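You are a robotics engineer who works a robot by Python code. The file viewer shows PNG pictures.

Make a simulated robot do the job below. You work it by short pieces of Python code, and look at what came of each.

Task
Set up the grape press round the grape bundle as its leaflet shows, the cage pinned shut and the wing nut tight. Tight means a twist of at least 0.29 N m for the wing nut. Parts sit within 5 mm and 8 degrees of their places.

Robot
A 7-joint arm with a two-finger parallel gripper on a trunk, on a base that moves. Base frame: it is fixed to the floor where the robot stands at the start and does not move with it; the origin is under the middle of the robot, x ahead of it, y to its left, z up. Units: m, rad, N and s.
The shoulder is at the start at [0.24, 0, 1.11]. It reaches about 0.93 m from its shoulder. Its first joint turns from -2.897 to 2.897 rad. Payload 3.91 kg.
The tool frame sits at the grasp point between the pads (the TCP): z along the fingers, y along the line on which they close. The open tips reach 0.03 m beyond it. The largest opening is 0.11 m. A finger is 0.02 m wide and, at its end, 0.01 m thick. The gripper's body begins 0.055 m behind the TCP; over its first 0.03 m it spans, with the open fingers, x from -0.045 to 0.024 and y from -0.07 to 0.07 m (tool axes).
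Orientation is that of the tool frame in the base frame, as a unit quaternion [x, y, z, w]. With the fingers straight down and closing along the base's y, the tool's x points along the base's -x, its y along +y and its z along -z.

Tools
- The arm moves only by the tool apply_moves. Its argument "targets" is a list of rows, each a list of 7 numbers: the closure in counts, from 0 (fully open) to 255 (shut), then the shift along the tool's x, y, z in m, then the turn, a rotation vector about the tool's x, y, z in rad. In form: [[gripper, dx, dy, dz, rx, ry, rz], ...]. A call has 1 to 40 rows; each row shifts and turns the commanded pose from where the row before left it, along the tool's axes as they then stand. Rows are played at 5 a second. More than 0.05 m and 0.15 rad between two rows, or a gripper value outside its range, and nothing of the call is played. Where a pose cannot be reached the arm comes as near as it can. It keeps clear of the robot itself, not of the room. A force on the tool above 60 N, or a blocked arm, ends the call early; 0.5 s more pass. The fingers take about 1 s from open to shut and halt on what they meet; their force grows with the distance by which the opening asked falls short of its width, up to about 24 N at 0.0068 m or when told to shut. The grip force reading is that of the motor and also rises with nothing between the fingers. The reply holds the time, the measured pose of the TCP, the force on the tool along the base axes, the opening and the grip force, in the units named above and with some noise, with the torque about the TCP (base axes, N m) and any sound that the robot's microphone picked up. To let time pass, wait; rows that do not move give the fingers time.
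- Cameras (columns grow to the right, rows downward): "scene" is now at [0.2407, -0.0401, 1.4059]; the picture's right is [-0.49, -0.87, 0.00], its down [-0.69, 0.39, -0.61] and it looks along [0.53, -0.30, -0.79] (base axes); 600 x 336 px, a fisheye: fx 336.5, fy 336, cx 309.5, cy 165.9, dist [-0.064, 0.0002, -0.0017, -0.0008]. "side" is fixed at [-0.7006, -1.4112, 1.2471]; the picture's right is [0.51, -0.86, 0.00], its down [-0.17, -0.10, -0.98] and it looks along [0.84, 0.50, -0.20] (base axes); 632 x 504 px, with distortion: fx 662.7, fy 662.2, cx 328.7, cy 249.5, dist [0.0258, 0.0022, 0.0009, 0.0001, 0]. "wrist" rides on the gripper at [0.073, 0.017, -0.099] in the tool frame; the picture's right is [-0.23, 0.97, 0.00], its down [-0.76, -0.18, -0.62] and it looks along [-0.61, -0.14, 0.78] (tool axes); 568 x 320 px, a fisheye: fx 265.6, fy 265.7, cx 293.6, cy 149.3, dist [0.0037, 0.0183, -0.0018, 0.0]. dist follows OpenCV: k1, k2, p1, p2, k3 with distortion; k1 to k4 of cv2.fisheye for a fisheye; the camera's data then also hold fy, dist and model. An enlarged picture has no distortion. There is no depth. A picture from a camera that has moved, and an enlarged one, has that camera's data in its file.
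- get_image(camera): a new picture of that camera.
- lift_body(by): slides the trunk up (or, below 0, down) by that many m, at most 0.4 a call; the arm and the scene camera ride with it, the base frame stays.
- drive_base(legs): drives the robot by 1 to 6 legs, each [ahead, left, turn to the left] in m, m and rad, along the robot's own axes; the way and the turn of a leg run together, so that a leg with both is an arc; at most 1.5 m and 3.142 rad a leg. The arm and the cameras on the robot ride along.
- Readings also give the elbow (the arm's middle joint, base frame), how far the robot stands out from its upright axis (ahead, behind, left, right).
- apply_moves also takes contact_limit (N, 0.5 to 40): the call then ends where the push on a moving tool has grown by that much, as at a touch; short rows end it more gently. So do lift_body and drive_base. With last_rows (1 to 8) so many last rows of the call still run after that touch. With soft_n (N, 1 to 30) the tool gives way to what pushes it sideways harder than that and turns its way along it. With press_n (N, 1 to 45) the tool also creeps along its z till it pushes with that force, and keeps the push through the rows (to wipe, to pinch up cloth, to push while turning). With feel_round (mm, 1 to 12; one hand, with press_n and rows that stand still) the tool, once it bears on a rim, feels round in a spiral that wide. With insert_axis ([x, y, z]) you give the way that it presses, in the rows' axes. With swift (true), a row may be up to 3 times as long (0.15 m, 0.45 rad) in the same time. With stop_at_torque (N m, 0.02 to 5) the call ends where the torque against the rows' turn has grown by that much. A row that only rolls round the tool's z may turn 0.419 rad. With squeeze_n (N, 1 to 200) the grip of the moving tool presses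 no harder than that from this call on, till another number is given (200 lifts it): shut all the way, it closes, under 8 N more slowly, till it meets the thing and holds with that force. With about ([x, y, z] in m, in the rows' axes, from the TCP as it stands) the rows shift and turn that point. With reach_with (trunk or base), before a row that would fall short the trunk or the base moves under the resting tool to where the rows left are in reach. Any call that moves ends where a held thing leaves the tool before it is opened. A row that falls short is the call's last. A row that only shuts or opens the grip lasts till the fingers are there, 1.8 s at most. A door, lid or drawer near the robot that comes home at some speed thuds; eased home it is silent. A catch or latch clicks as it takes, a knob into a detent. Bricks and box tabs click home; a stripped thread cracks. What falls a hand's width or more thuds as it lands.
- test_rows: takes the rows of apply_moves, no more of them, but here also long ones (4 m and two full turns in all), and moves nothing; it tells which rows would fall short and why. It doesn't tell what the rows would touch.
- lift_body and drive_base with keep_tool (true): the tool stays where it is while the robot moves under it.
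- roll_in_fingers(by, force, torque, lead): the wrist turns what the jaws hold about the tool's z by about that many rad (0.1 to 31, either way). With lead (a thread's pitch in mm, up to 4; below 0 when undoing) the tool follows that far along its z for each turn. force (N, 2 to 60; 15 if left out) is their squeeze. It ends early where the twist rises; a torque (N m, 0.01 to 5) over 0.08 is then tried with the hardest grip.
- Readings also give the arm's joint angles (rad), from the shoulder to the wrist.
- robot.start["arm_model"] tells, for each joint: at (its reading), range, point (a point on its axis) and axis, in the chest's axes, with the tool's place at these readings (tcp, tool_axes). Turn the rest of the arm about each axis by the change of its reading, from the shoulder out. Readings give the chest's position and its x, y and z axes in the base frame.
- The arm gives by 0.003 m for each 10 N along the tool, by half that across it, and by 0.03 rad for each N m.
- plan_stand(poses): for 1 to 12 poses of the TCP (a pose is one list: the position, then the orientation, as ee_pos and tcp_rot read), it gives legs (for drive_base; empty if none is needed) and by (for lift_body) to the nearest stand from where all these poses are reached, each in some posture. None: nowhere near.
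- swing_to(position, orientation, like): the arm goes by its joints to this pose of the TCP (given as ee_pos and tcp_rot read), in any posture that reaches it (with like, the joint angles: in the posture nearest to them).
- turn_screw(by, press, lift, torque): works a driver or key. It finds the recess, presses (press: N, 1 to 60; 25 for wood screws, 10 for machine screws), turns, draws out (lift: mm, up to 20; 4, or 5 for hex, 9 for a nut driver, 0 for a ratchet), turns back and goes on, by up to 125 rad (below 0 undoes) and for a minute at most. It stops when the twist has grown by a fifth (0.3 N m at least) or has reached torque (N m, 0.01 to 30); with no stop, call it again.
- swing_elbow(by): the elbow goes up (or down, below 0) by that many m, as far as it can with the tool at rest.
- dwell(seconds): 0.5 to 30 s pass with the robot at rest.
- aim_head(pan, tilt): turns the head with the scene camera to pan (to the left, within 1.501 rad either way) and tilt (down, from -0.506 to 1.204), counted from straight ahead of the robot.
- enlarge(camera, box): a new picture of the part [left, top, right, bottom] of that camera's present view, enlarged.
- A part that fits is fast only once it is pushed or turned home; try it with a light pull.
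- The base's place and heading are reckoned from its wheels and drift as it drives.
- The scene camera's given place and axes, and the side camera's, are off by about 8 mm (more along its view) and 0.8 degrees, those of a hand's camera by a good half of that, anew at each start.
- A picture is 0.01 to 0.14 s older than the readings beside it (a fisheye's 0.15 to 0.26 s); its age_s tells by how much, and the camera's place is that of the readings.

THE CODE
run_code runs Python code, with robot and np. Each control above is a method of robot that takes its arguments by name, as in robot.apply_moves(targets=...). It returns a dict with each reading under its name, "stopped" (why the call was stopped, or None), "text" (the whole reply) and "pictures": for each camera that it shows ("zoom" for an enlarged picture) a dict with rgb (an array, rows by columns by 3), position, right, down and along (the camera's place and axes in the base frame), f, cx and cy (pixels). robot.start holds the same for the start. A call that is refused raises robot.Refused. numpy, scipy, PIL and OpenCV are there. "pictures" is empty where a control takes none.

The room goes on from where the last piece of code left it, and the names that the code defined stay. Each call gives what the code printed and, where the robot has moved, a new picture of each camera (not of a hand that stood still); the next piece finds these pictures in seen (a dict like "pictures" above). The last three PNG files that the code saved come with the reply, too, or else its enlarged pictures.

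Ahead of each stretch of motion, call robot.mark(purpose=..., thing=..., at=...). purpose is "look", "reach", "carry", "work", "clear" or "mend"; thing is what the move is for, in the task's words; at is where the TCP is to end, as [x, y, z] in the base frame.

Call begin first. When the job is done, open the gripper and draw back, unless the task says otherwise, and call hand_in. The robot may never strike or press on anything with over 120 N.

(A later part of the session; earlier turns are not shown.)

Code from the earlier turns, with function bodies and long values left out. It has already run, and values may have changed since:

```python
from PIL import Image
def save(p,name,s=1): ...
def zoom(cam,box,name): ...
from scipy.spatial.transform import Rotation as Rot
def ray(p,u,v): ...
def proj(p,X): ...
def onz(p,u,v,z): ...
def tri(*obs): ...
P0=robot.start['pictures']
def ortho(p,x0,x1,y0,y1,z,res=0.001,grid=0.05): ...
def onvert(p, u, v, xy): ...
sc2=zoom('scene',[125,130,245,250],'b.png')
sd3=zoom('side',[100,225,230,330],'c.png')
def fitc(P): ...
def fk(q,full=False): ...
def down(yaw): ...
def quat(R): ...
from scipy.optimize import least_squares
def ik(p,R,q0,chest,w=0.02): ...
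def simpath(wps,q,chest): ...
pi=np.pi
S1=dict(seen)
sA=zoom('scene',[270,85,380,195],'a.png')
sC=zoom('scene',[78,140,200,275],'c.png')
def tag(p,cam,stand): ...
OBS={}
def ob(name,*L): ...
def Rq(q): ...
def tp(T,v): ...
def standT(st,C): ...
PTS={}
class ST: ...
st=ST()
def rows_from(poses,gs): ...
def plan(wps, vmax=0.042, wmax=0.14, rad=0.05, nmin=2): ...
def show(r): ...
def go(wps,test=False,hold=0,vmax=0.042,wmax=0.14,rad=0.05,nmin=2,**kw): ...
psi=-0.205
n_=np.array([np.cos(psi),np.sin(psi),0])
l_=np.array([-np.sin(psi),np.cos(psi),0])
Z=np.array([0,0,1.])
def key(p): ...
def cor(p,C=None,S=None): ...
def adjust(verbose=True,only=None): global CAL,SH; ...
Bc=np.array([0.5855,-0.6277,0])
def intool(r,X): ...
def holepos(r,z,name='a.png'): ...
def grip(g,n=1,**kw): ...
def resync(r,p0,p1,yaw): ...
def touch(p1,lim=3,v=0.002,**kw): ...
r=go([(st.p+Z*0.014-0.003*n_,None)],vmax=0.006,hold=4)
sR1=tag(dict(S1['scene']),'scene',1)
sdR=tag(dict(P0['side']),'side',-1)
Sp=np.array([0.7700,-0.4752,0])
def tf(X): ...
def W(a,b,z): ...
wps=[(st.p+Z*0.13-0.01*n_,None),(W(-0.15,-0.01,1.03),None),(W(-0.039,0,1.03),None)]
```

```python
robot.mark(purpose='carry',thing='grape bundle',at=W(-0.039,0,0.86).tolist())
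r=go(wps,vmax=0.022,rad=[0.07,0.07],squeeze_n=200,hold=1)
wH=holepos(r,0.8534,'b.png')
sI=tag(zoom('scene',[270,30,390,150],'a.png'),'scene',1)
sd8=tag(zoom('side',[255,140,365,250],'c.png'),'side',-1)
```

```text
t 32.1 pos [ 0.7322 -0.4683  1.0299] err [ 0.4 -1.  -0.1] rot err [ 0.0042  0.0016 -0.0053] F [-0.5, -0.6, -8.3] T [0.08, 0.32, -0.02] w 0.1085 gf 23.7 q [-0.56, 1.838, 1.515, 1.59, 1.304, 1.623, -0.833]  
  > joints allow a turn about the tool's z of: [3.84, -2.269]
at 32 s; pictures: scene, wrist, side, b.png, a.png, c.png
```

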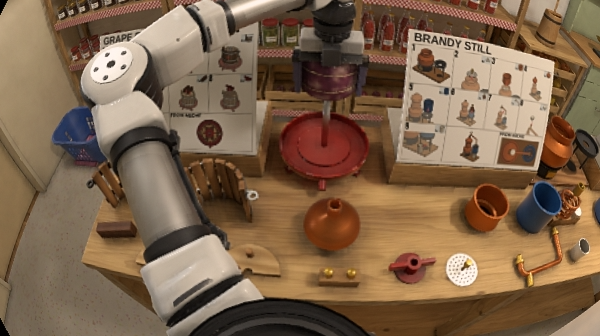

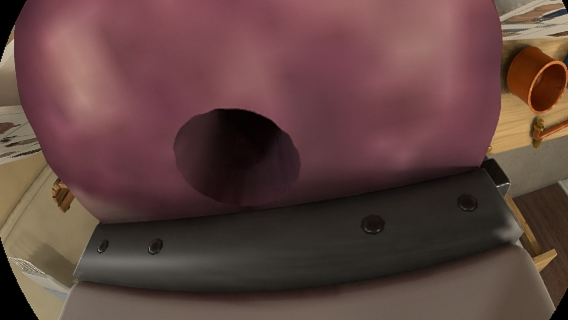

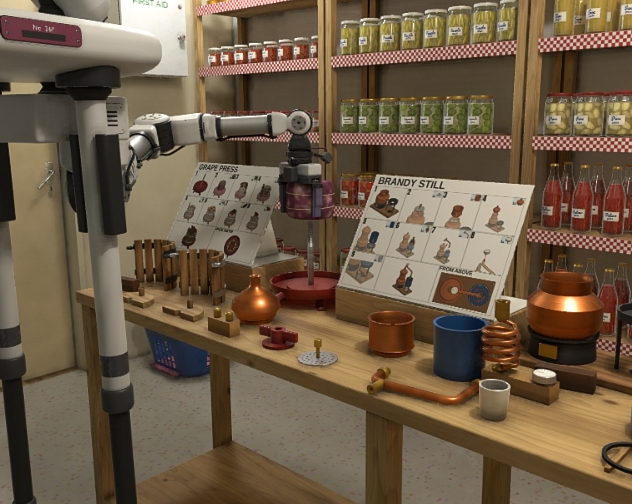

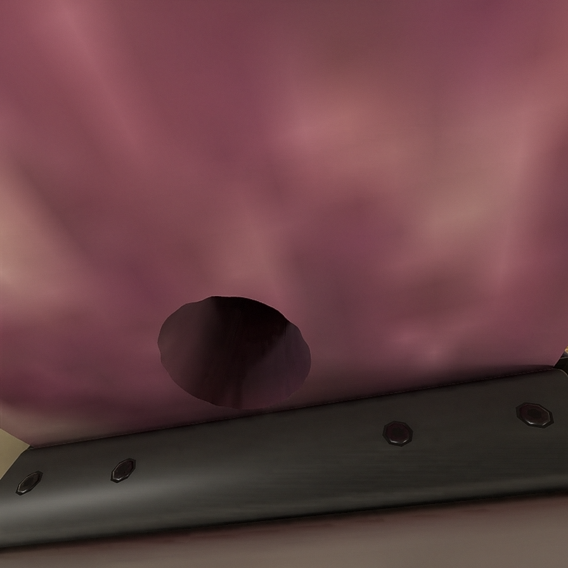

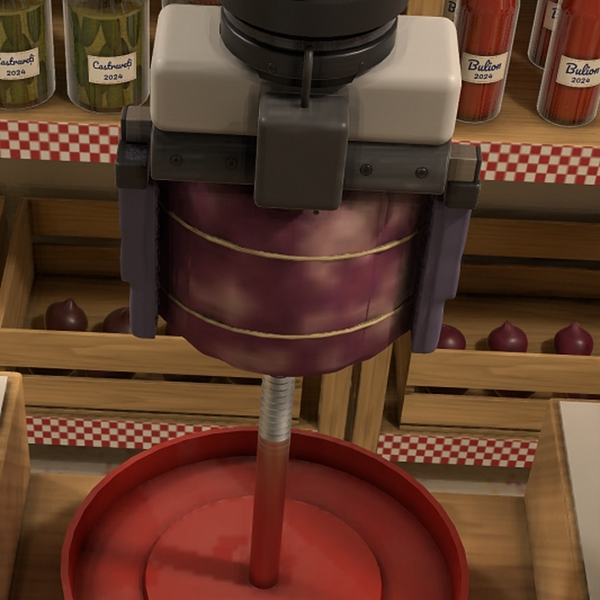

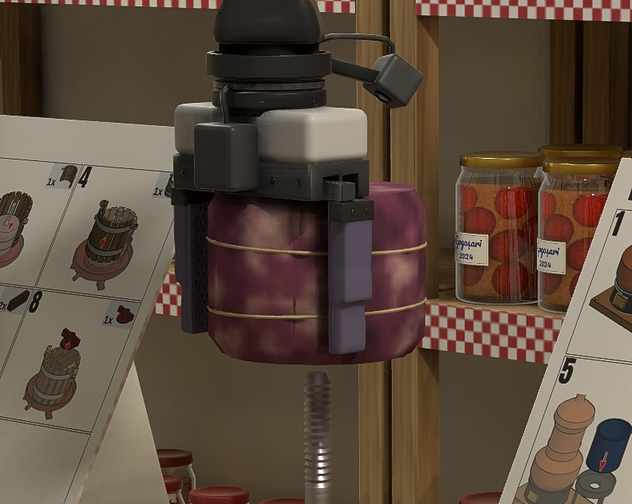

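```python
r=touch(W(-0.0395,0.0005,0.998),4,0.005)
if not r['stopped']:
    r=go([(W(-0.0405,0.0005,0.885),None)],vmax=0.014)
wH=holepos(r,0.8534,'b.png')
sd8=tag(zoom('side',[255,190,365,300],'c.png'),'side',-1)
```

```text
t 34.9 pos [ 0.7318 -0.4695  0.9986] err [ 0.4 -2.8  0.6] rot err [ 0.0042  0.0016 -0.0033] F [-0.3, 0.7, -8.5] T [0.08, 0.27, 0.01] w 0.1085 gf 24.0 q [-0.567, 1.801, 1.553, 1.618, 1.339, 1.581, -0.845]  
  > joints allow a turn about the tool's z of: [3.84, -2.269]
t 37.4 pos [ 0.7302 -0.4681  0.8872] err [-0.2 -1.6  2.2] rot err [ 0.0042  0.0016 -0.0053] F [0.3, -0.1, -8.9] T [0.07, 0.29, -0.01] w 0.1085 gf 24.4 q [-0.562, 1.667, 1.707, 1.655, 1.485, 1.431, -0.871]  
  > joints allow a turn about the tool's z of: [3.84, -2.094]
at 37 s; pictures: scene, wrist, side, b.png, c.png
```

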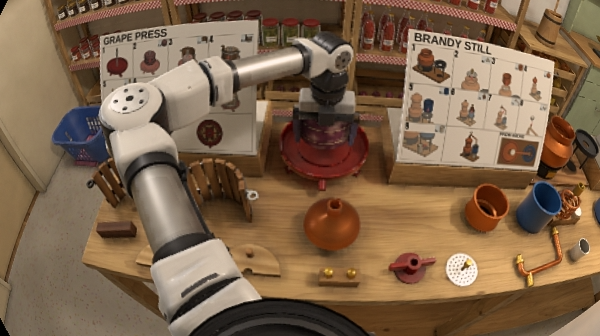

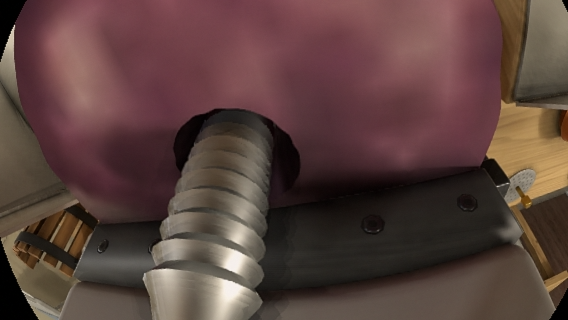

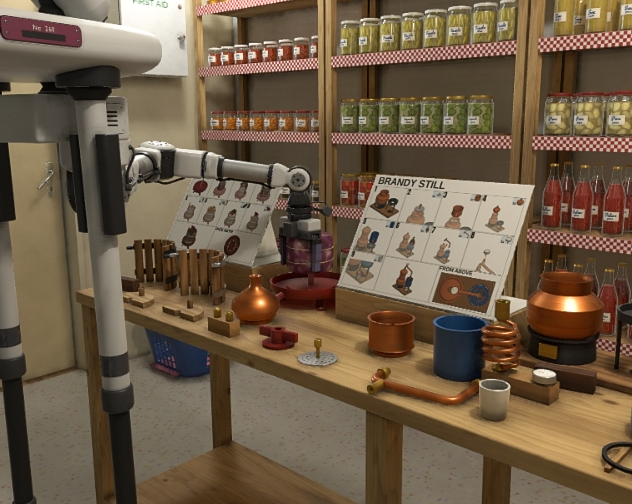

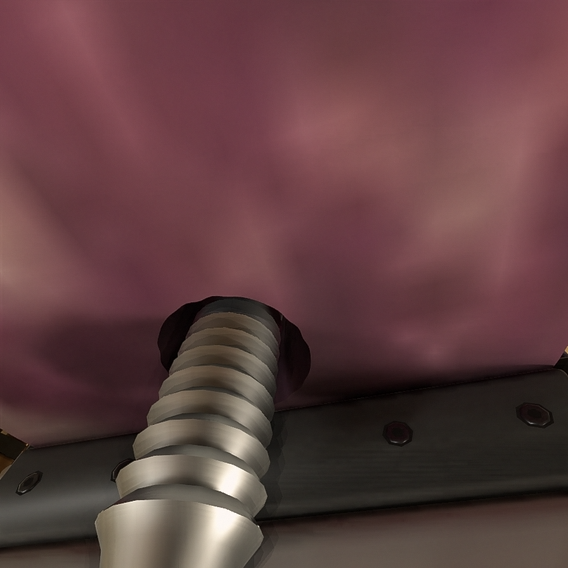

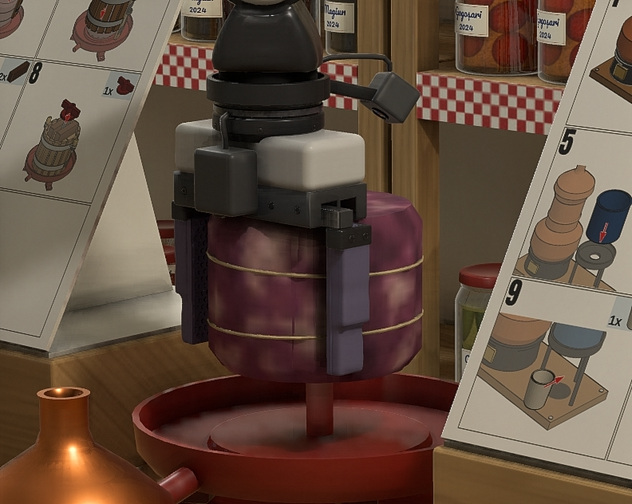

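```python
r=touch(W(-0.0405,0.0005,0.8545),3,0.005)
r=grip(30,4,squeeze_n=6)
wH=holepos(r,0.8534,'b.png')
sd8=tag(zoom('side',[255,200,365,310],'c.png'),'side',-1)
```

```text
t 38.9 pos [ 0.7308 -0.4676  0.8766] err [ 0.4 -1.1 22.1] rot err [ 0.0042  0.0016 -0.0053] F [-0.3, 0.3, -7.7] T [0.07, 0.32, 0.0] w 0.1085 gf 23.3 q [-0.559, 1.655, 1.721, 1.653, 1.499, 1.419, -0.874] STOP stopped in row 5: the force on the tool changed by as much as was asked; the commanded pose now lies on the row's line, as far along as the tool got
  > joints allow a turn about the tool's z of: [3.84, -2.094]
  > stopped in row 5: the force on the tool changed by as much as was asked; the commanded pose now lies on the row's line, as far along as the tool got
t 40.5 pos [ 0.7287 -0.468   0.8768] err [-1.7 -1.5  0.2] rot err [ 0.0032  0.0117 -0.0075] F [-5.2, 1.0, -8.6] T [0.08, 0.19, -0.01] w 0.1067 gf 5.6 q [-0.555, 1.655, 1.723, 1.648, 1.492, 1.424, -0.869]  
  > mean force: [-3.11, 0.23, -7.11]
  > joints allow a turn about the tool's z of: [3.84, -2.094]
at 40 s; pictures: scene, wrist, side, b.png, c.png
```

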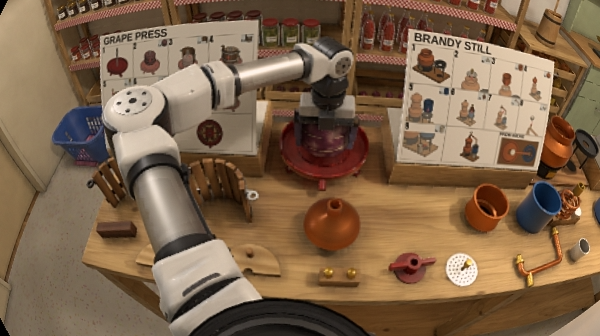

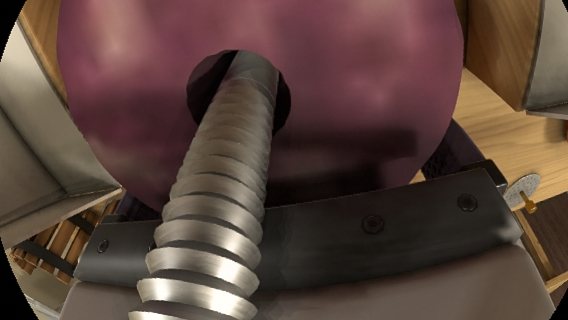

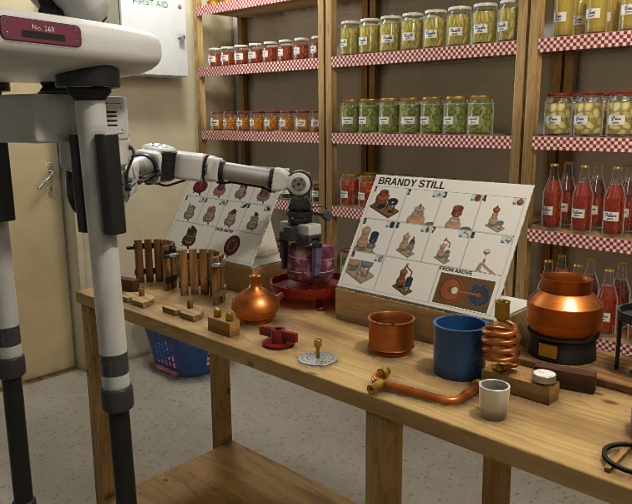

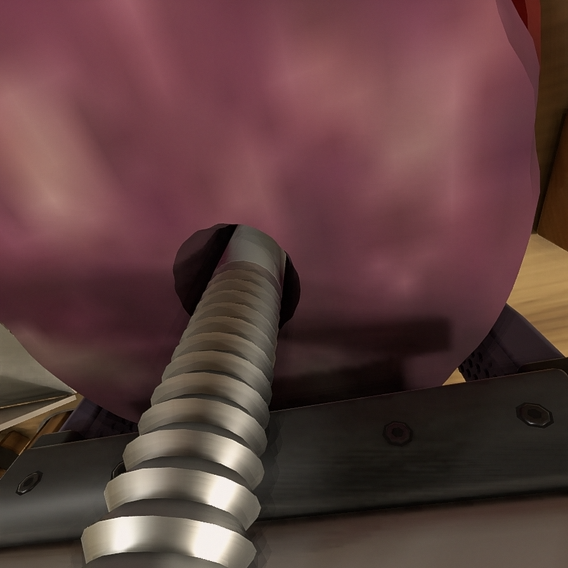

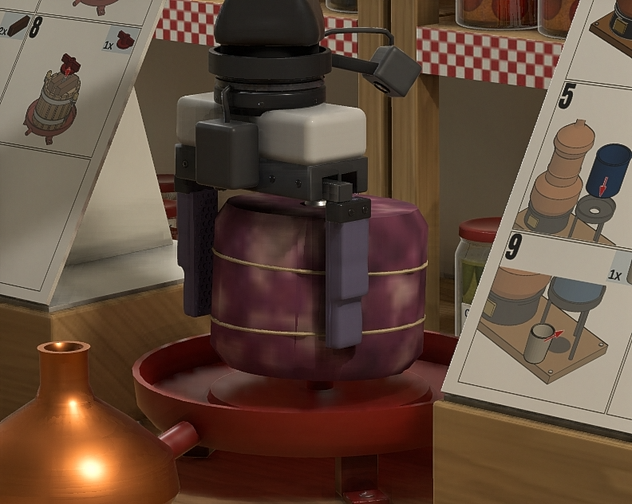

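```python
r=grip(30,3,squeeze_n=3)
sd8=tag(zoom('side',[255,200,365,310],'c.png'),'side',-1)
```

```text
t 41.5 pos [ 0.7306 -0.4674  0.8795] err [ 0.2 -0.9  2.9] rot err [0.0042 0.0016 0.0047] F [-3.1, 0.3, -0.3] T [0.06, -0.03, 0.1] w 0.1056 gf 1.1 q [-0.555, 1.658, 1.721, 1.649, 1.496, 1.419, -0.881]  
  > mean force: [-4.33, 0.55, -5.85]
  > joints allow a turn about the tool's z of: [3.84, -2.094]
at 42 s; pictures: scene, wrist, side, c.png
```

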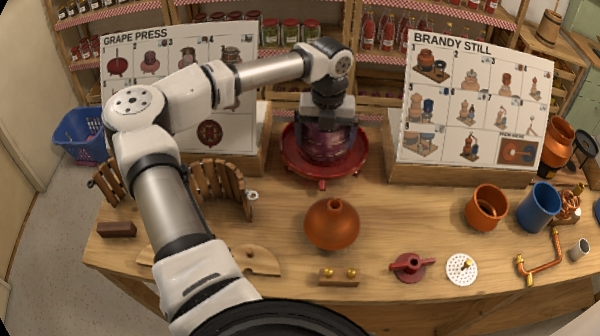

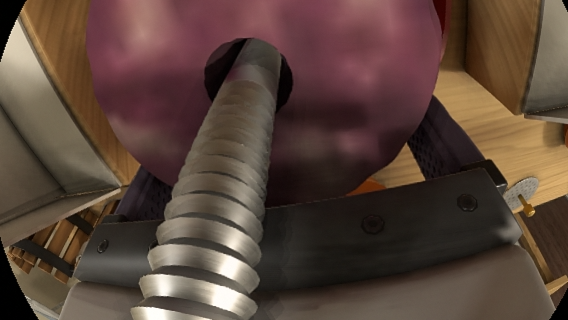

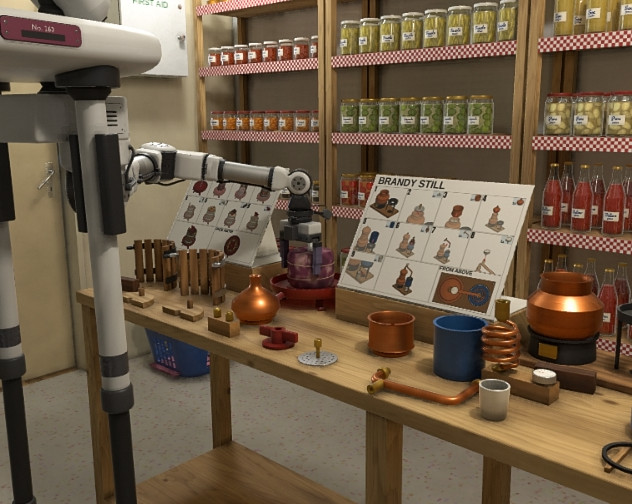

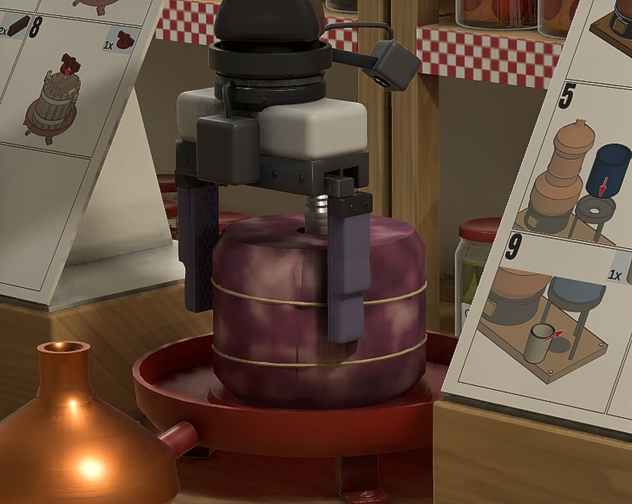

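```python
wH=tag(zoom('wrist',[170,10,330,140],'a.png'),'wrist',1)
sJ=tag(zoom('scene',[275,95,375,195],'b.png'),'scene',1)
c=cor(sd8);print(onvert(c,212,330,Sp[:2]),onvert(c,427,330,Sp[:2]),onvert(c,305,210,Sp[:2]),onvert(c,331,210,Sp[:2]))
```

```text
(np.float64(0.8395), -0.0627) (np.float64(0.8385), 0.0639) (np.float64(0.9106), -0.0075) (np.float64(0.9105), 0.0077)
at 42 s; pictures: a.png, b.png
```

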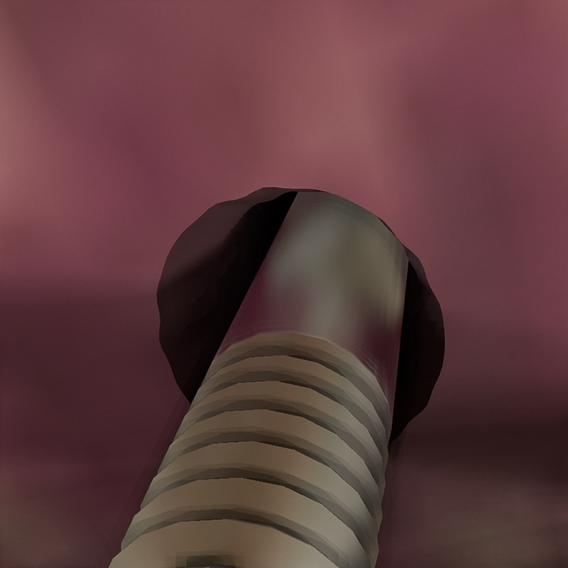

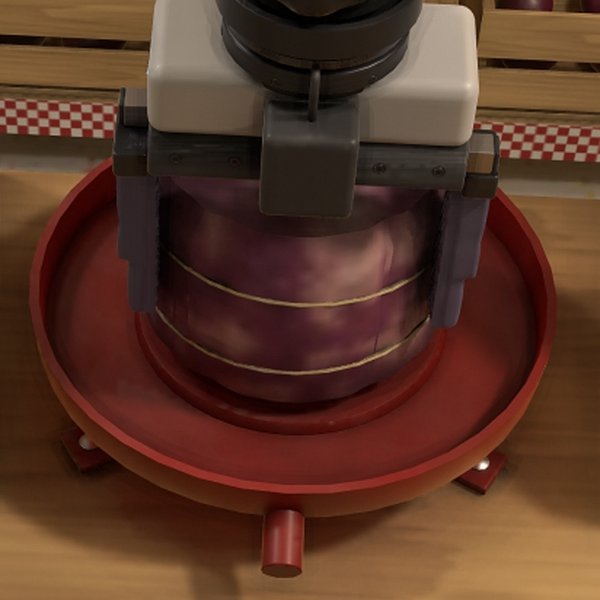

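```python
print('hole',fitc([onz(cor(wH),u,v,0.8964) for u,v in [(157,300),(175,240),(215,203),(265,188),(320,192),(415,258),(445,340),(430,395),(175,378)]]))
ob('cb1',(sc2,135,290),(sd3,186,71),(sC,152,155))
ob('cb8',(sc2,452,218),(sd3,318,101),(sC,381,166))
for nm in('cb1','cb8'): print(nm,tri(*[(cor(p),u,v) for p,u,v in OBS[nm]]))
cb=(PTS['bL']+PTS['bR'])/2;cs=(PTS['sL']+PTS['sR'])/2
print(cb,tf(cb),cs,tf(cs),np.linalg.norm(PTS['bL']-PTS['bR']),np.linalg.norm(PTS['sL']-PTS['sR']))
for z in (0.888,0.892):
    for u,v in [(298,152),(299,165),(347,149),(346,162),(237,168),(243,181),(281,156),(284,169),(356,151),(354,163)]:
        X=onz(cor(sc2),u,v,z);print(z,np.round(tf(X)-tf(cb),4),round(np.linalg.norm((X-cb)[:2]),4))
print('floor',[onvert(cor(sA),u,v,Sp[:2]-0.066*n_[:2]) for u,v in [(287,438),(287,449)]])
```

```text
hole (array([ 0.7681, -0.4737]), np.float64(0.0143), array([-0.0001,  0.0001,  0.0001,  0.    , -0.    , -0.0002,  0.0001,  0.    ,  0.    ]))
cb1 (array([0.6821, 0.0809, 0.8882]), [0.0004, 0.0008, 0.001])
cb8 (array([ 0.654 , -0.0595,  0.8878]), [0.0005, 0.0005, 0.0003])
[0.6538 0.0134 0.8668] [-0.2133  0.4547  0.8668] [ 0.6101 -0.2071  0.8755] [-0.2111  0.23    0.8755] 0.18796289809210298 0.1878537541389835
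0.888 [ 0.0771 -0.0032  0.0212] 0.0772
0.888 [ 0.0685 -0.0032  0.0212] 0.0686
0.888 [ 0.0722 -0.0265  0.0212] 0.0769
0.888 [ 0.0639 -0.0254  0.0212] 0.0688
0.888 [0.0751 0.0258 0.0212] 0.0794
0.888 [0.0659 0.0233 0.0212] 0.0699
0.888 [0.0768 0.0049 0.0212] 0.077
0.888 [0.068  0.0039 0.0212] 0.0681
0.888 [ 0.0696 -0.0307  0.0212] 0.0761
0.888 [ 0.0621 -0.0291  0.0212] 0.0686
0.892 [ 0.0734 -0.0042  0.0252] 0.0735
0.892 [ 0.0649 -0.0042  0.0252] 0.065
0.892 [ 0.0686 -0.0273  0.0252] 0.0738
0.892 [ 0.0603 -0.0262  0.0252] 0.0658
0.892 [0.0715 0.0246 0.0252] 0.0756
0.892 [0.0624 0.0221 0.0252] 0.0661
0.892 [0.0732 0.0038 0.0252] 0.0733
0.892 [0.0644 0.0028 0.0252] 0.0644
0.892 [ 0.066  -0.0315  0.0252] 0.0731
0.892 [ 0.0586 -0.0299  0.0252] 0.0658
floor [(np.float64(0.8058), 0.0008), (np.float64(0.7981), 0.0012)]
at 42 s; pictures: none, as the robot has not moved
```

```python
def hv(y): return np.array([np.cos(y),np.sin(y),0])
d=PTS['bL']-PTS['bR'];psb=np.arctan2(d[1],d[0])-pi/2;print(psb)
Gb=np.r_[cb[:2],0]+0.074*hv(psb)
robot.mark(purpose='clear',thing='grape bundle',at=W(-0.05,0,0.95).tolist())
st.p=W(-0.0405,0.0005,0.879)
r=grip(0,1,squeeze_n=200)
robot.mark(purpose='reach',thing='cage half (black hoops)',at=(Gb+Z*0.894).tolist())
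wps=[(W(-0.046,0,0.97),None,0),(W(-0.15,0.05,1.02),psi+2*pi+0.15,0),(Gb-0.005*n_+Z*1.0,psb+2.5*pi,150),(Gb+Z*0.945,psb+2.5*pi,160)]
go(wps,rad=[0.035,0.07,0.05],test=True)
r=go(wps,rad=[0.035,0.07,0.05],hold=2)
```

```text
-0.197596447818164
t 43.1 pos [ 0.731  -0.4699  0.8786] err [ 0.6 -3.4 -0.4] rot err [0.0042 0.0016 0.0027] F [0.3, -0.5, 0.5] T [-0.01, 0.02, -0.02] w 0.1102 gf 0.1 q [-0.555, 1.658, 1.721, 1.648, 1.496, 1.419, -0.876]  
  > mean force: [-0.48, 0.16, 0.56]
  > joints allow a turn about the tool's z of: [3.84, -2.094]
18 every row is in reach
t 47.2 pos [ 0.7266 -0.0023  0.9439] err [ 0.3 -1.2 -1.1] rot err [-0.0003 -0.0028 -0.005 ] F [0.4, 0.8, 0.7] T [0.01, 0.0, 0.0] w 0.0409 gf 0.0 q [-1.216, 1.758, 1.71, 1.311, 1.354, 1.484, -1.44]  
  > mean force: [0.65, 0.29, -0.4]
  > joints allow a turn about the tool's z of: [4.363, -1.571]
at 47 s; pictures: scene, wrist, side
```

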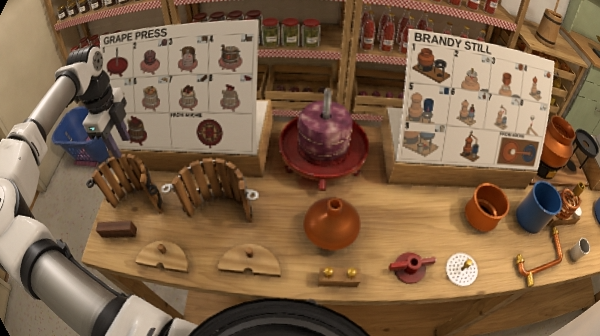

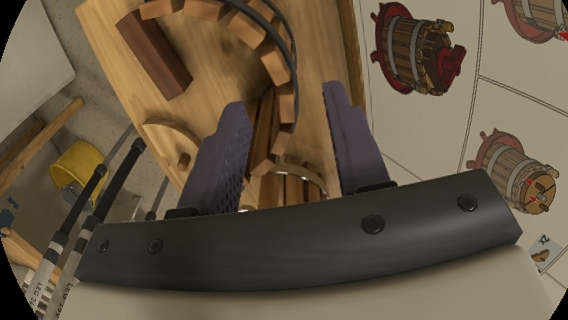

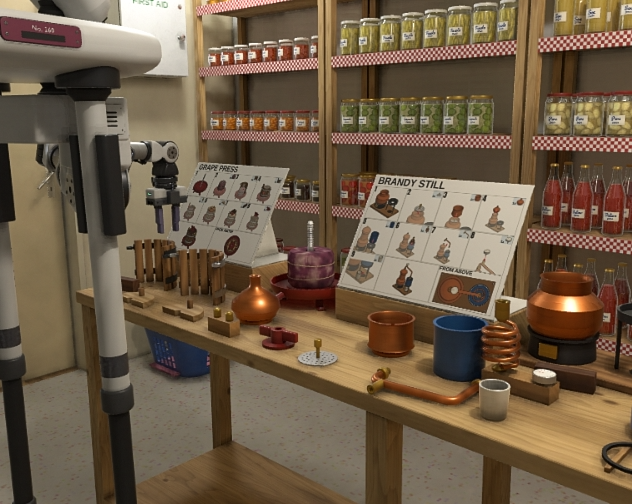

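```python
wI=tag(zoom('wrist',[110,0,370,200],'a.png'),'wrist',1)
sK=tag(zoom('scene',[270,80,380,190],'b.png'),'scene',1)
sL=tag(zoom('scene',[78,120,178,220],'c.png'),'scene',1)
rI=r
```

```text
at 47 s; pictures: a.png, b.png, c.png
```

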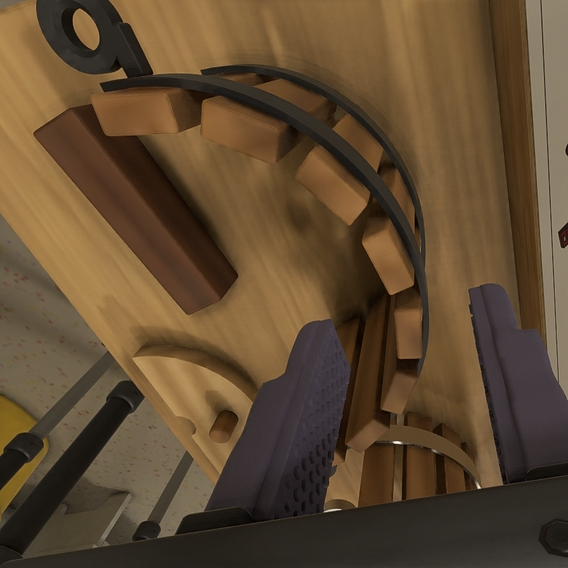

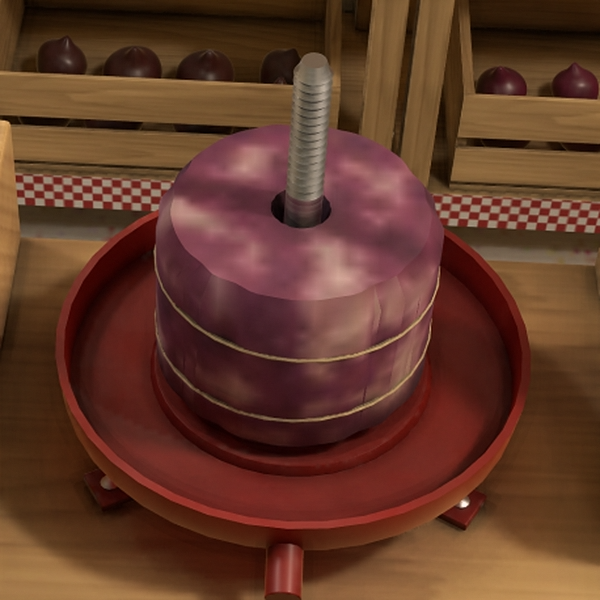

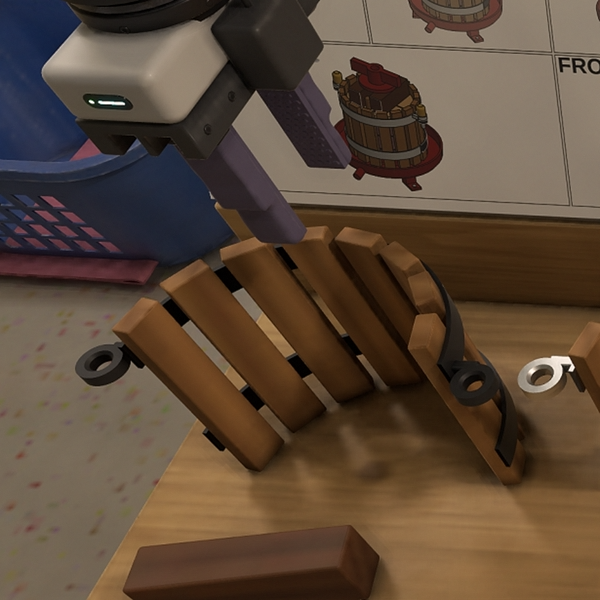

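```python
p=zoom('wrist',[365,0,475,110],'a.png');Image.open('a.png').rotate(90).save('a.png')
p=zoom('wrist',[460,120,568,225],'b.png');Image.open('b.png').rotate(90).save('b.png')
wJ=tag(zoom('wrist',[150,0,330,60],'c.png'),'wrist',1)
```

```text
at 47 s; pictures: a.png, b.png, c.png
```

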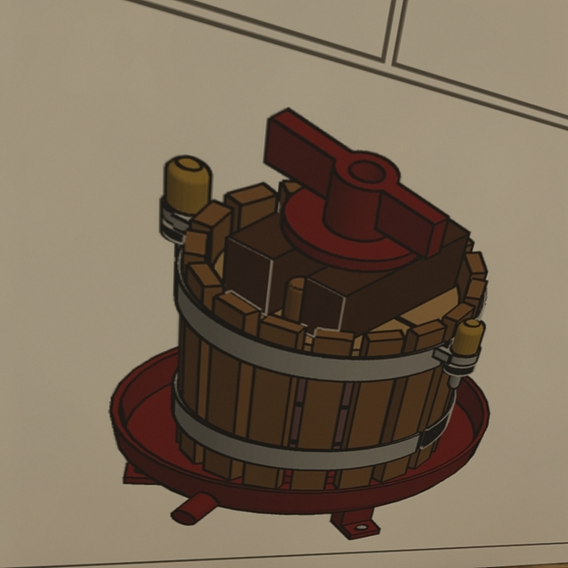

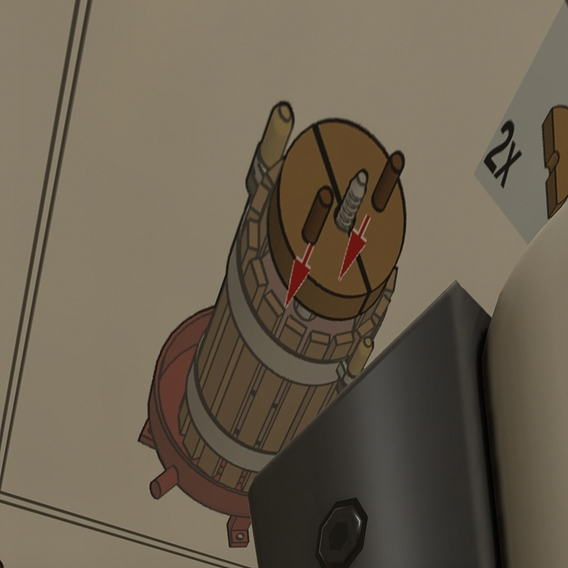

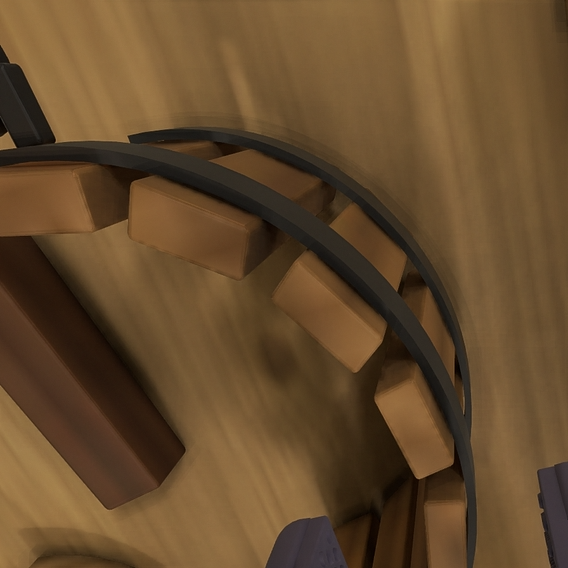

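```python
OBS['cb1']=[(sc2,135,290),(sd3,186,71),(sC,152,155),(wI,133,112),(sL,137,316)]
OBS['cb2']=[(sc2,161,240),(wI,243,131),(sL,186,279),(sC,192,124),(sd3,233,68)]
OBS['cb3']=[(sc2,204,198),(wI,331,184),(sL,245,247),(sC,240,101),(sd3,279,68)]
OBS['cb4']=[(sc2,261,168),(wI,388,255),(sC,288,91)]
OBS['cb5']=[(sc2,323,157),(wI,408,326),(sL,358,238),(sC,331,94)]
OBS['cb6']=[(sc2,379,160),(wI,400,391),(sL,400,258),(sC,363,109)]
OBS['cb7']=[(sc2,424,182),(wI,369,433),(sC,380,134)]
OBS['cb8']=[(sc2,452,218),(sd3,318,101),(sC,381,166),(sL,425,331)]
ob('bL',(sL,100,361));ob('bR',(sL,472,379));ob('sL',(sL,540,375));ob('k1',(wI,220,436));ob('sptop',(sK,315,59))
ob('blkNL',(wI,33,132),(sL,123,586));ob('blkNR',(wI,192,315));ob('blkFR',(wI,222,298),(sL,350,526));ob('blkFL',(sL,139,548))
adjust(only=['cb%d'%i for i in range(1,9)]+['bL','bR','sL','sR','k1','blkNL','blkNR','blkFR','blkFL','sptop','spbase'])
def fitcage(pref,eL,eR):
    ids=[i for i in range(1,9) if pref+str(i) in PTS]
    def f(x):
        c=x[:2];res=[]
        for i in ids:
            a=x[2]+(4.5-i)*x[4];res+=list(PTS[pref+str(i)][:2]-c-x[3]*np.array([np.cos(a),np.sin(a)]))
        for e,s in((eL,1),(eR,-1)): res+=list(PTS[e][:2]-c-x[5]*hv(x[2]+s*pi/2)[:2])
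        return np.array(res)
    s=least_squares(f,[0.65,0,-0.2,0.073,pi/8,0.094]);print(s.x,np.round(s.fun*1000,1));return s.x
xb=fitcage('cb','bL','bR')
```

```text
sptop [ 0.7695 -0.4756  0.9777] [1.5 0.9 1.3] si0.3 sc0.3 sc0.3
spbase [ 0.769  -0.4758  0.8047] [1.5 1.  1.5] si0.4 sc0.3
bL [0.6719 0.1045 0.8672] [1.4 1.3 1.5] sc0.5 si0.1 sc1.4 wr2.2 sc0.4
bR [ 0.6354 -0.0795  0.8674] [1.2 1.1 1.4] sc1.3 si0.6 sc1.0 sc0.8 sc0.5
sL [ 0.6281 -0.1157  0.8756] [1.1 1.  1.3] sc0.7 si0.5 sc0.5 sc0.4 sc0.5
sR [ 0.5922 -0.2997  0.8757] [1.1 1.1 1.1] wr1.1 wr1.1 si1.0 sc0.4
k1 [ 0.5335 -0.0833  0.7966] [1.  1.1 1.2] si0.2 sc1.2 sc0.8 wr0.0
blkNL [0.5837 0.1055 0.7946] [1.1 1.1 1.4] sc0.3 si1.2 sc0.4 wr0.1 sc1.9 wr0.8
blkFR [0.6061 0.0025 0.7937] [1.  1.  1.3] sc0.6 si0.9 sc0.8 sc1.0 wr0.6
blkFL [0.607  0.106  0.7933] [1.3 1.2 1.6] sc0.3 si3.5 sc0.6 sc0.4
blkNR [0.5819 0.0017 0.7943] [1.1 1.  1.3] sc0.5 si0.9 sc1.0 wr2.7 wr1.4
cb1 [0.6813 0.0797 0.8887] [1.  1.  1.3] sc0.6 si0.8 sc0.5 sc1.2 wr0.3
cb8 [ 0.6537 -0.0606  0.8878] [1.2 1.1 1.4] sc0.6 si0.6 sc0.4 sc0.9
cb2 [0.7053 0.0635 0.8878] [1.  1.  1.4] sc0.5 si0.9 sc0.9 sc2.1 wr0.7
cb3 [0.7215 0.0403 0.8877] [1.  1.  1.3] sc0.5 si0.7 sc0.9 sc0.4 wr0.5
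cb4 [0.7272 0.0125 0.8867] [1.1 1.  1.4] sc0.8 sc0.8 wr0.8
cb5 [ 0.7212 -0.0154  0.8863] [1.  1.  1.4] sc1.1 sc0.8 sc1.0 wr0.7
cb6 [ 0.7044 -0.04    0.8877] [1.  1.  1.3] sc0.3 sc0.6 sc0.8 wr0.7
cb7 [ 0.6811 -0.0553  0.8878] [1.  1.  1.3] sc0.2 sc0.8 wr0.7
[[-1.1, -0.3], [1.2, -1.1], [-0.6, 0.8], [-5.8, -2.9], [-4.8, -0.8], [1.8, -4.9], [6.0, 0.6], [-3.2, -0.8], [-0.6, -2.9], [-3.4, -0.9], [-7.6, 0.3], [-3.9, -0.8], [0.1, 0.4]]
{'wrist': array([ 0.0038,  0.    ,  0.0058, -0.0086,  0.0028,  0.0003]), 'scene': array([ 0.0001,  0.0023, -0.0036, -0.0029,  0.015 , -0.0148]), 'side': array([ 0.0042, -0.0018,  0.0028,  0.0056, -0.0069,  0.0002]), 0: array([-0.0015,  0.0004,  0.0036]), 2: array([-0., -0.,  0.])}
[ 0.6537  0.0123 -0.1978  0.073   0.3936  0.0938] [-0.2 -0.2  0.1 -0.4  0.4  0.   0.5  0.3  0.1  0.4 -0.8 -0.5 -0.2 -0.1  0.4  0.1 -0.3  0.2  0.1  0.2]
at 47 s; pictures: none, as the robot has not moved
```

```python
def trim(r,k=0.7): st.p=st.p+k*(np.array(r['ee_pos'])-st.p)
trim(rI)
psb=xb[2];Gb=np.r_[xb[:2],0]+0.0743*hv(psb)
robot.mark(purpose='reach',thing='cage half (black hoops)',at=(Gb+Z*0.894).tolist())
r=go([(Gb+Z*0.894,psb+2.5*pi,190)],vmax=0.025)
r=grip(255,2)
wK=tag(zoom('wrist',[110,0,370,200],'a.png'),'wrist',1)
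sL2=tag(zoom('scene',[78,120,178,220],'c.png'),'scene',1)
```

```text
t 48.5 pos [ 0.7268 -0.0018  0.8941] err [0.3 0.5 0.1] rot err [-0.0003 -0.0028 -0.0047] F [0.3, -0.2, 0.2] T [0.03, 0.03, 0.03] w 0.0276 gf 0.0 q [-1.208, 1.693, 1.763, 1.312, 1.403, 1.415, -1.447]  
  > joints allow a turn about the tool's z of: [4.363, -1.571]
t 49.4 pos [ 0.7267 -0.0018  0.8941] err [0.2 0.5 0.1] rot err [-0.0003 -0.0028 -0.0047] F [-0.3, -0.4, 0.3] T [-0.01, 0.0, -0.03] w 0.0146 gf 24.1 q [-1.21, 1.693, 1.763, 1.314, 1.403, 1.415, -1.447]  
  > mean force: [-0.19, -0.15, -0.11]
  > joints allow a turn about the tool's z of: [4.363, -1.571]
at 49 s; pictures: scene, wrist, side, a.png, c.png
```

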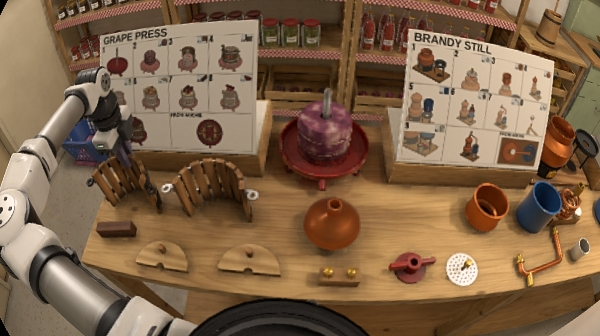

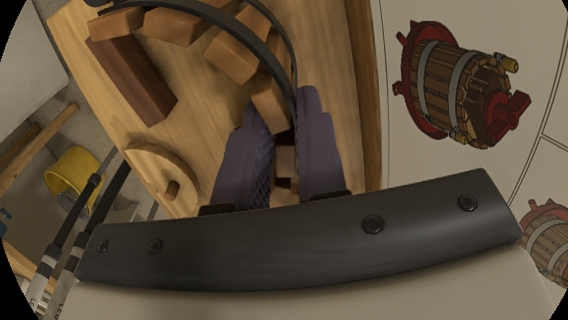

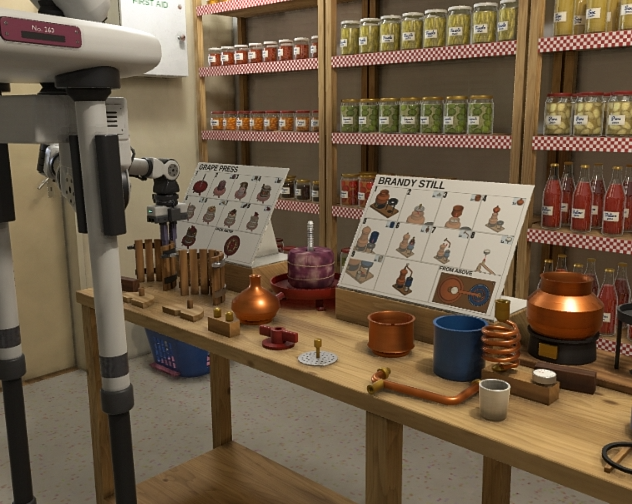

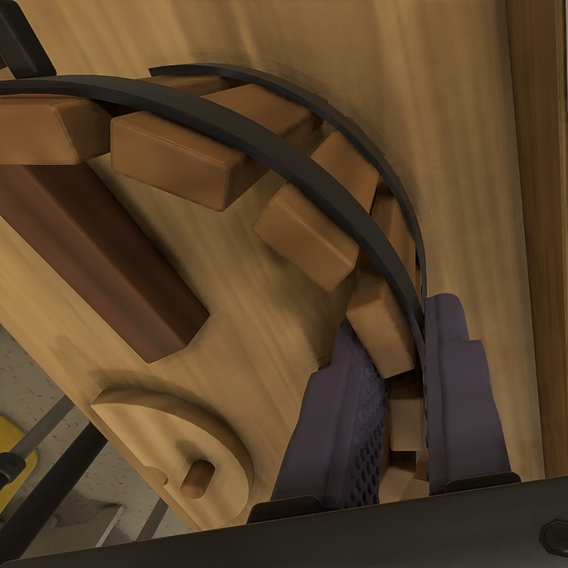

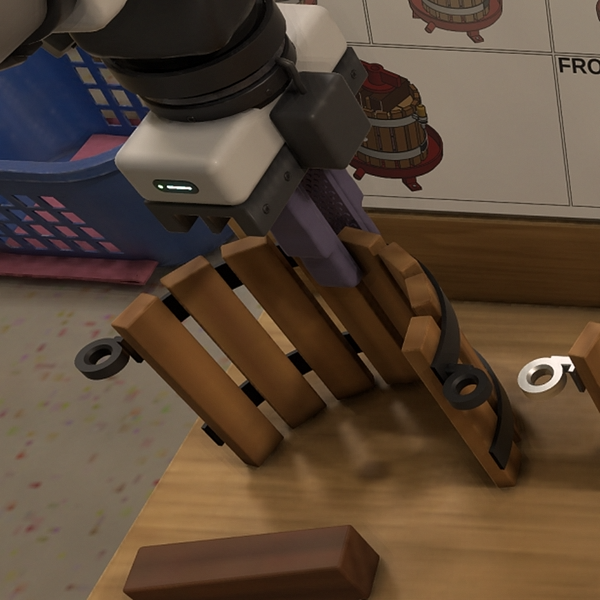

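```python
Sp=np.array([0.7693,-0.4757,0])
robot.mark(purpose='carry',thing='cage half (black hoops)',at=W(0.0743,0,0.932).tolist())
wps=[(st.p+Z*0.19-0.005*n_,None),(W(-0.125,0.05,1.13),psi+2.5*pi),(W(0.078,0,1.135),None),(W(0.078,0,1.08),None)]
go(wps,rad=[0.06,0.09,0.02],test=True)
```

```text
22 every row is in reach
at 49 s; pictures: scene, wrist, side
```

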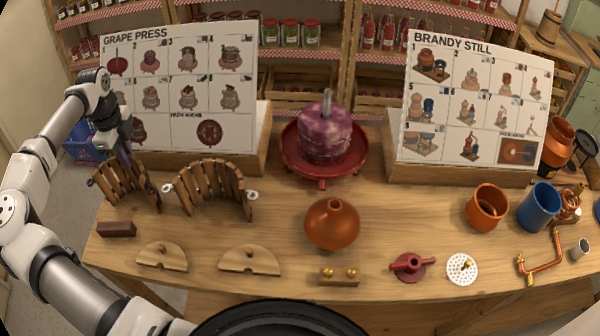

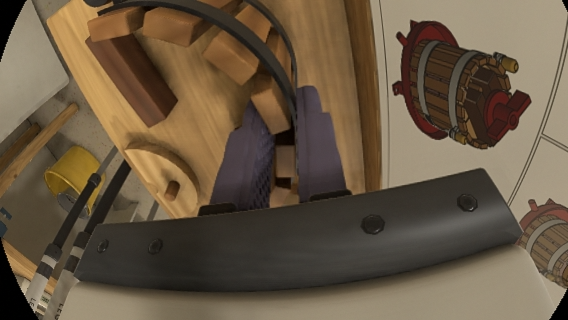

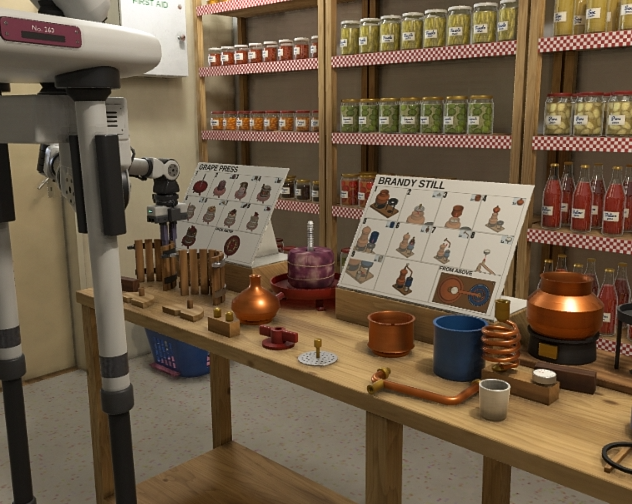

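```python
r=go([(st.p+Z*0.15-0.005*n_,None)],vmax=0.035)
wK=tag(zoom('wrist',[110,0,370,200],'a.png'),'wrist',1)
sd9=tag(zoom('side',[115,165,215,265],'b.png'),'side',-1)
sL2=tag(zoom('scene',[45,60,165,180],'c.png'),'scene',1)
```

```text
t 51.2 pos [ 0.7212 -0.0024  1.0428] err [-0.4 -1.1 -1.2] rot err [ 0.0013 -0.0015 -0.0032] F [-0.7, -0.8, -2.3] T [-0.03, -0.09, 0.01] w 0.0146 gf 24.4 q [-1.215, 1.864, 1.602, 1.255, 1.281, 1.632, -1.412]  
  > joints allow a turn about the tool's z of: [4.363, -1.745]
at 51 s; pictures: scene, wrist, side, a.png, b.png, c.png
```

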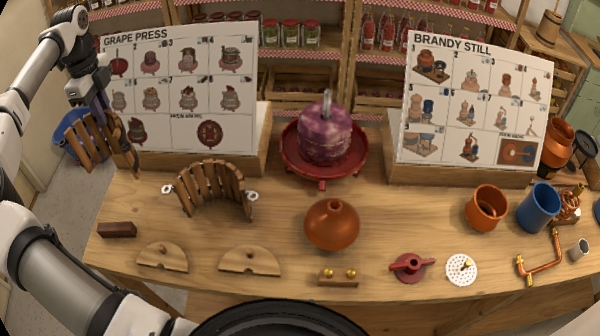

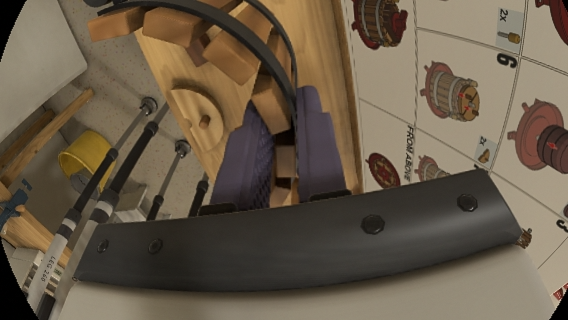

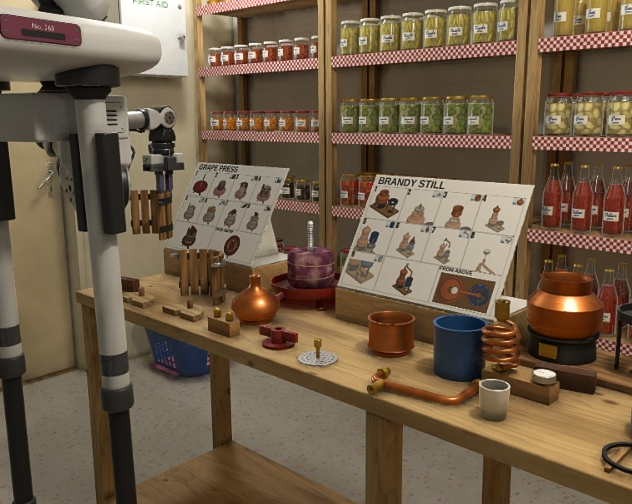

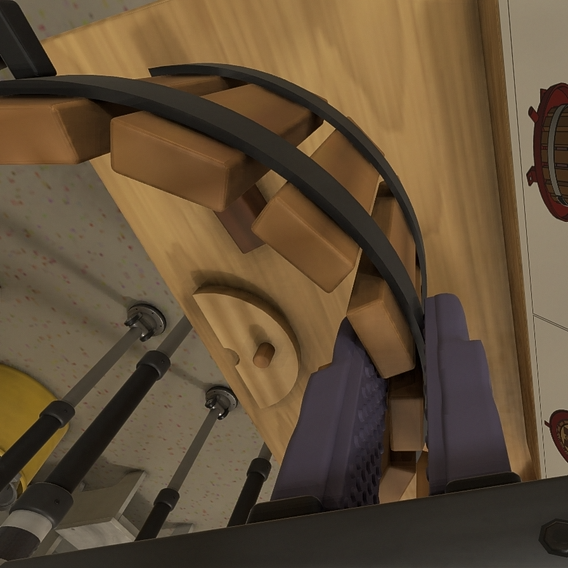

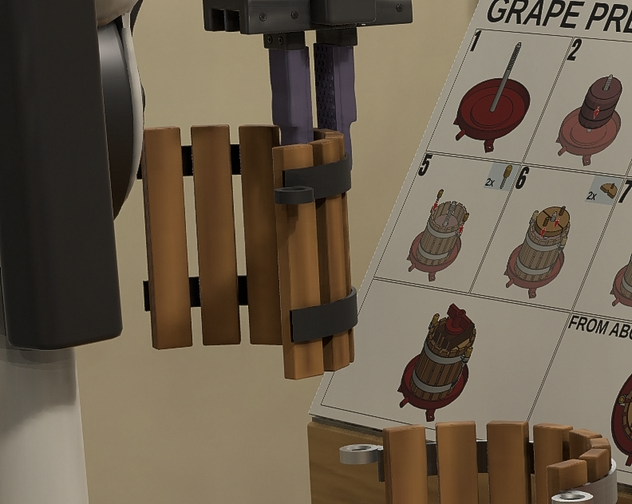

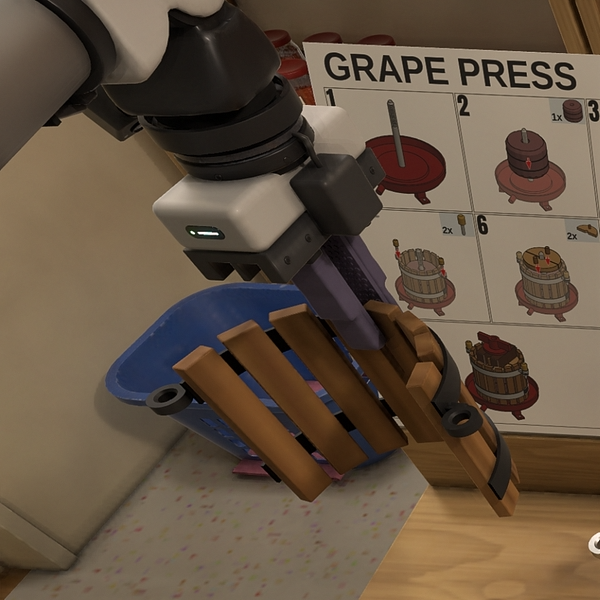

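```python
def cagemodel(ez):
    M={i:np.array([0.073*np.cos((4.5-i)*pi/8),0.073*np.sin((4.5-i)*pi/8),0]) for i in range(1,9)}
    M['L']=np.array([0,0.0938,ez]);M['R']=np.array([0,-0.0938,ez]);return M
MB=cagemodel(-0.0205);MS=cagemodel(-0.0122)
def fitpose(M,obs,x0,tilt=0.02,zs=None,verbose=True):
    cc={id(p):cor(p) for p,_,_,_ in obs}
    def Rm(x): return Rot.from_rotvec([x[4],x[5],0]).as_matrix()@Rot.from_rotvec([0,0,x[3]]).as_matrix()
    def f(x):
        res=[x[4]/tilt,x[5]/tilt,0 if zs is None else (x[2]-x0[2])/zs];R=Rm(x)
        for p,k,u,v in obs:
            q=cc[id(p)];X=x[:3]+R@M[k];d=np.linalg.norm(X-q['position']);res+=list((proj(q,X)[0]-[u,v])*d/q['f']/(0.0007 if p['cam']=='wrist' else 0.001))
        return np.array(res)
    s=least_squares(f,np.r_[x0,0,0],loss='soft_l1',x_scale=0.01)
    if verbose: print('pose',s.x,'res',np.round(np.hypot(s.fun[3::2],s.fun[4::2]),1))
    return s.x
obsW=[(wK,2,169,166),(wK,3,307,239),(wK,4,383,335),(wK,5,407,425)]
obsO=[(sL2,1,192,359),(sL2,2,238,332),(sL2,3,289,313),(sL2,8,423,375),(sL2,'L',166,395),(sL2,'R',462,416),(sd9,1,161,129),(sd9,2,208,126),(sd9,'R',294,191),(sd9,8,292,147)]
for o,zs in((obsW,0.0005),(obsO,None),(obsW+obsO,None)):
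    x=fitpose(MB,o,[0.65,0.012,1.0365,psb],zs=zs);print(intool(r,x[:3]),x[3]-psb)
```

```text
pose [ 0.6492  0.0134  1.0367 -0.2205 -0.0044 -0.0143] res [0.9 1.8 0.4 2.6]
[ 0.0011 -0.0737  0.006 ] -0.022710853715880053
pose [ 0.6478  0.0133  1.0371 -0.2267  0.0021  0.0071] res [1.  0.6 0.5 0.8 1.1 1.4 1.3 0.7 0.5 0.8]
[ 0.0007 -0.0751  0.0056] -0.028824496176378556
pose [ 0.6485  0.0136  1.0369 -0.2267  0.0017  0.0062] res [0.8 2.  0.9 3.4 1.4 1.  0.7 1.  0.7 1.  1.  1.  0.6 1.1]
[ 0.0012 -0.0745  0.0058] -0.028884278344114556
at 51 s; pictures: none, as the robot has not moved
```

```python
trim(r,0.5)
psi=-0.203;n_=hv(psi);l_=hv(psi+pi/2)
yb=psi+0.029+2.5*pi;offb=down(yb)@np.array([0.001,-0.0748,0])
def Pb(a,b,z): return W(a,b,z)-offb
robot.mark(purpose='carry',thing='cage half (black hoops)',at=Pb(0,0,0.932).tolist())
wps=[(Pb(-0.20,0.06,1.132),yb),(Pb(-0.11,0.0,1.135),None),(Pb(0.008,0,1.135),None),(Pb(0.008,0,1.05),None)]
r=go(wps,rad=[0.1,0.05,0.025],vmax=0.038,hold=1)
wK=tag(zoom('wrist',[110,0,370,200],'a.png'),'wrist',1)
sd9=tag(zoom('side',[265,185,375,295],'b.png'),'side',-1)
sL2=tag(zoom('scene',[268,45,388,165],'c.png'),'scene',1)
```

```text
t 55.7 pos [ 0.8508 -0.4923  1.0486] err [ 0.2 -1.1 -1.4] rot err [ 0.0028 -0.0002 -0.0002] F [0.7, -0.4, -2.6] T [-0.02, -0.08, 0.02] w 0.0146 gf 23.9 q [-0.223, 1.843, 1.637, 0.918, 1.316, 1.684, -2.098]  
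  > joints allow a turn about the tool's z of: [5.061, -0.873]
at 56 s; pictures: scene, wrist, side, a.png, b.png, c.png
```

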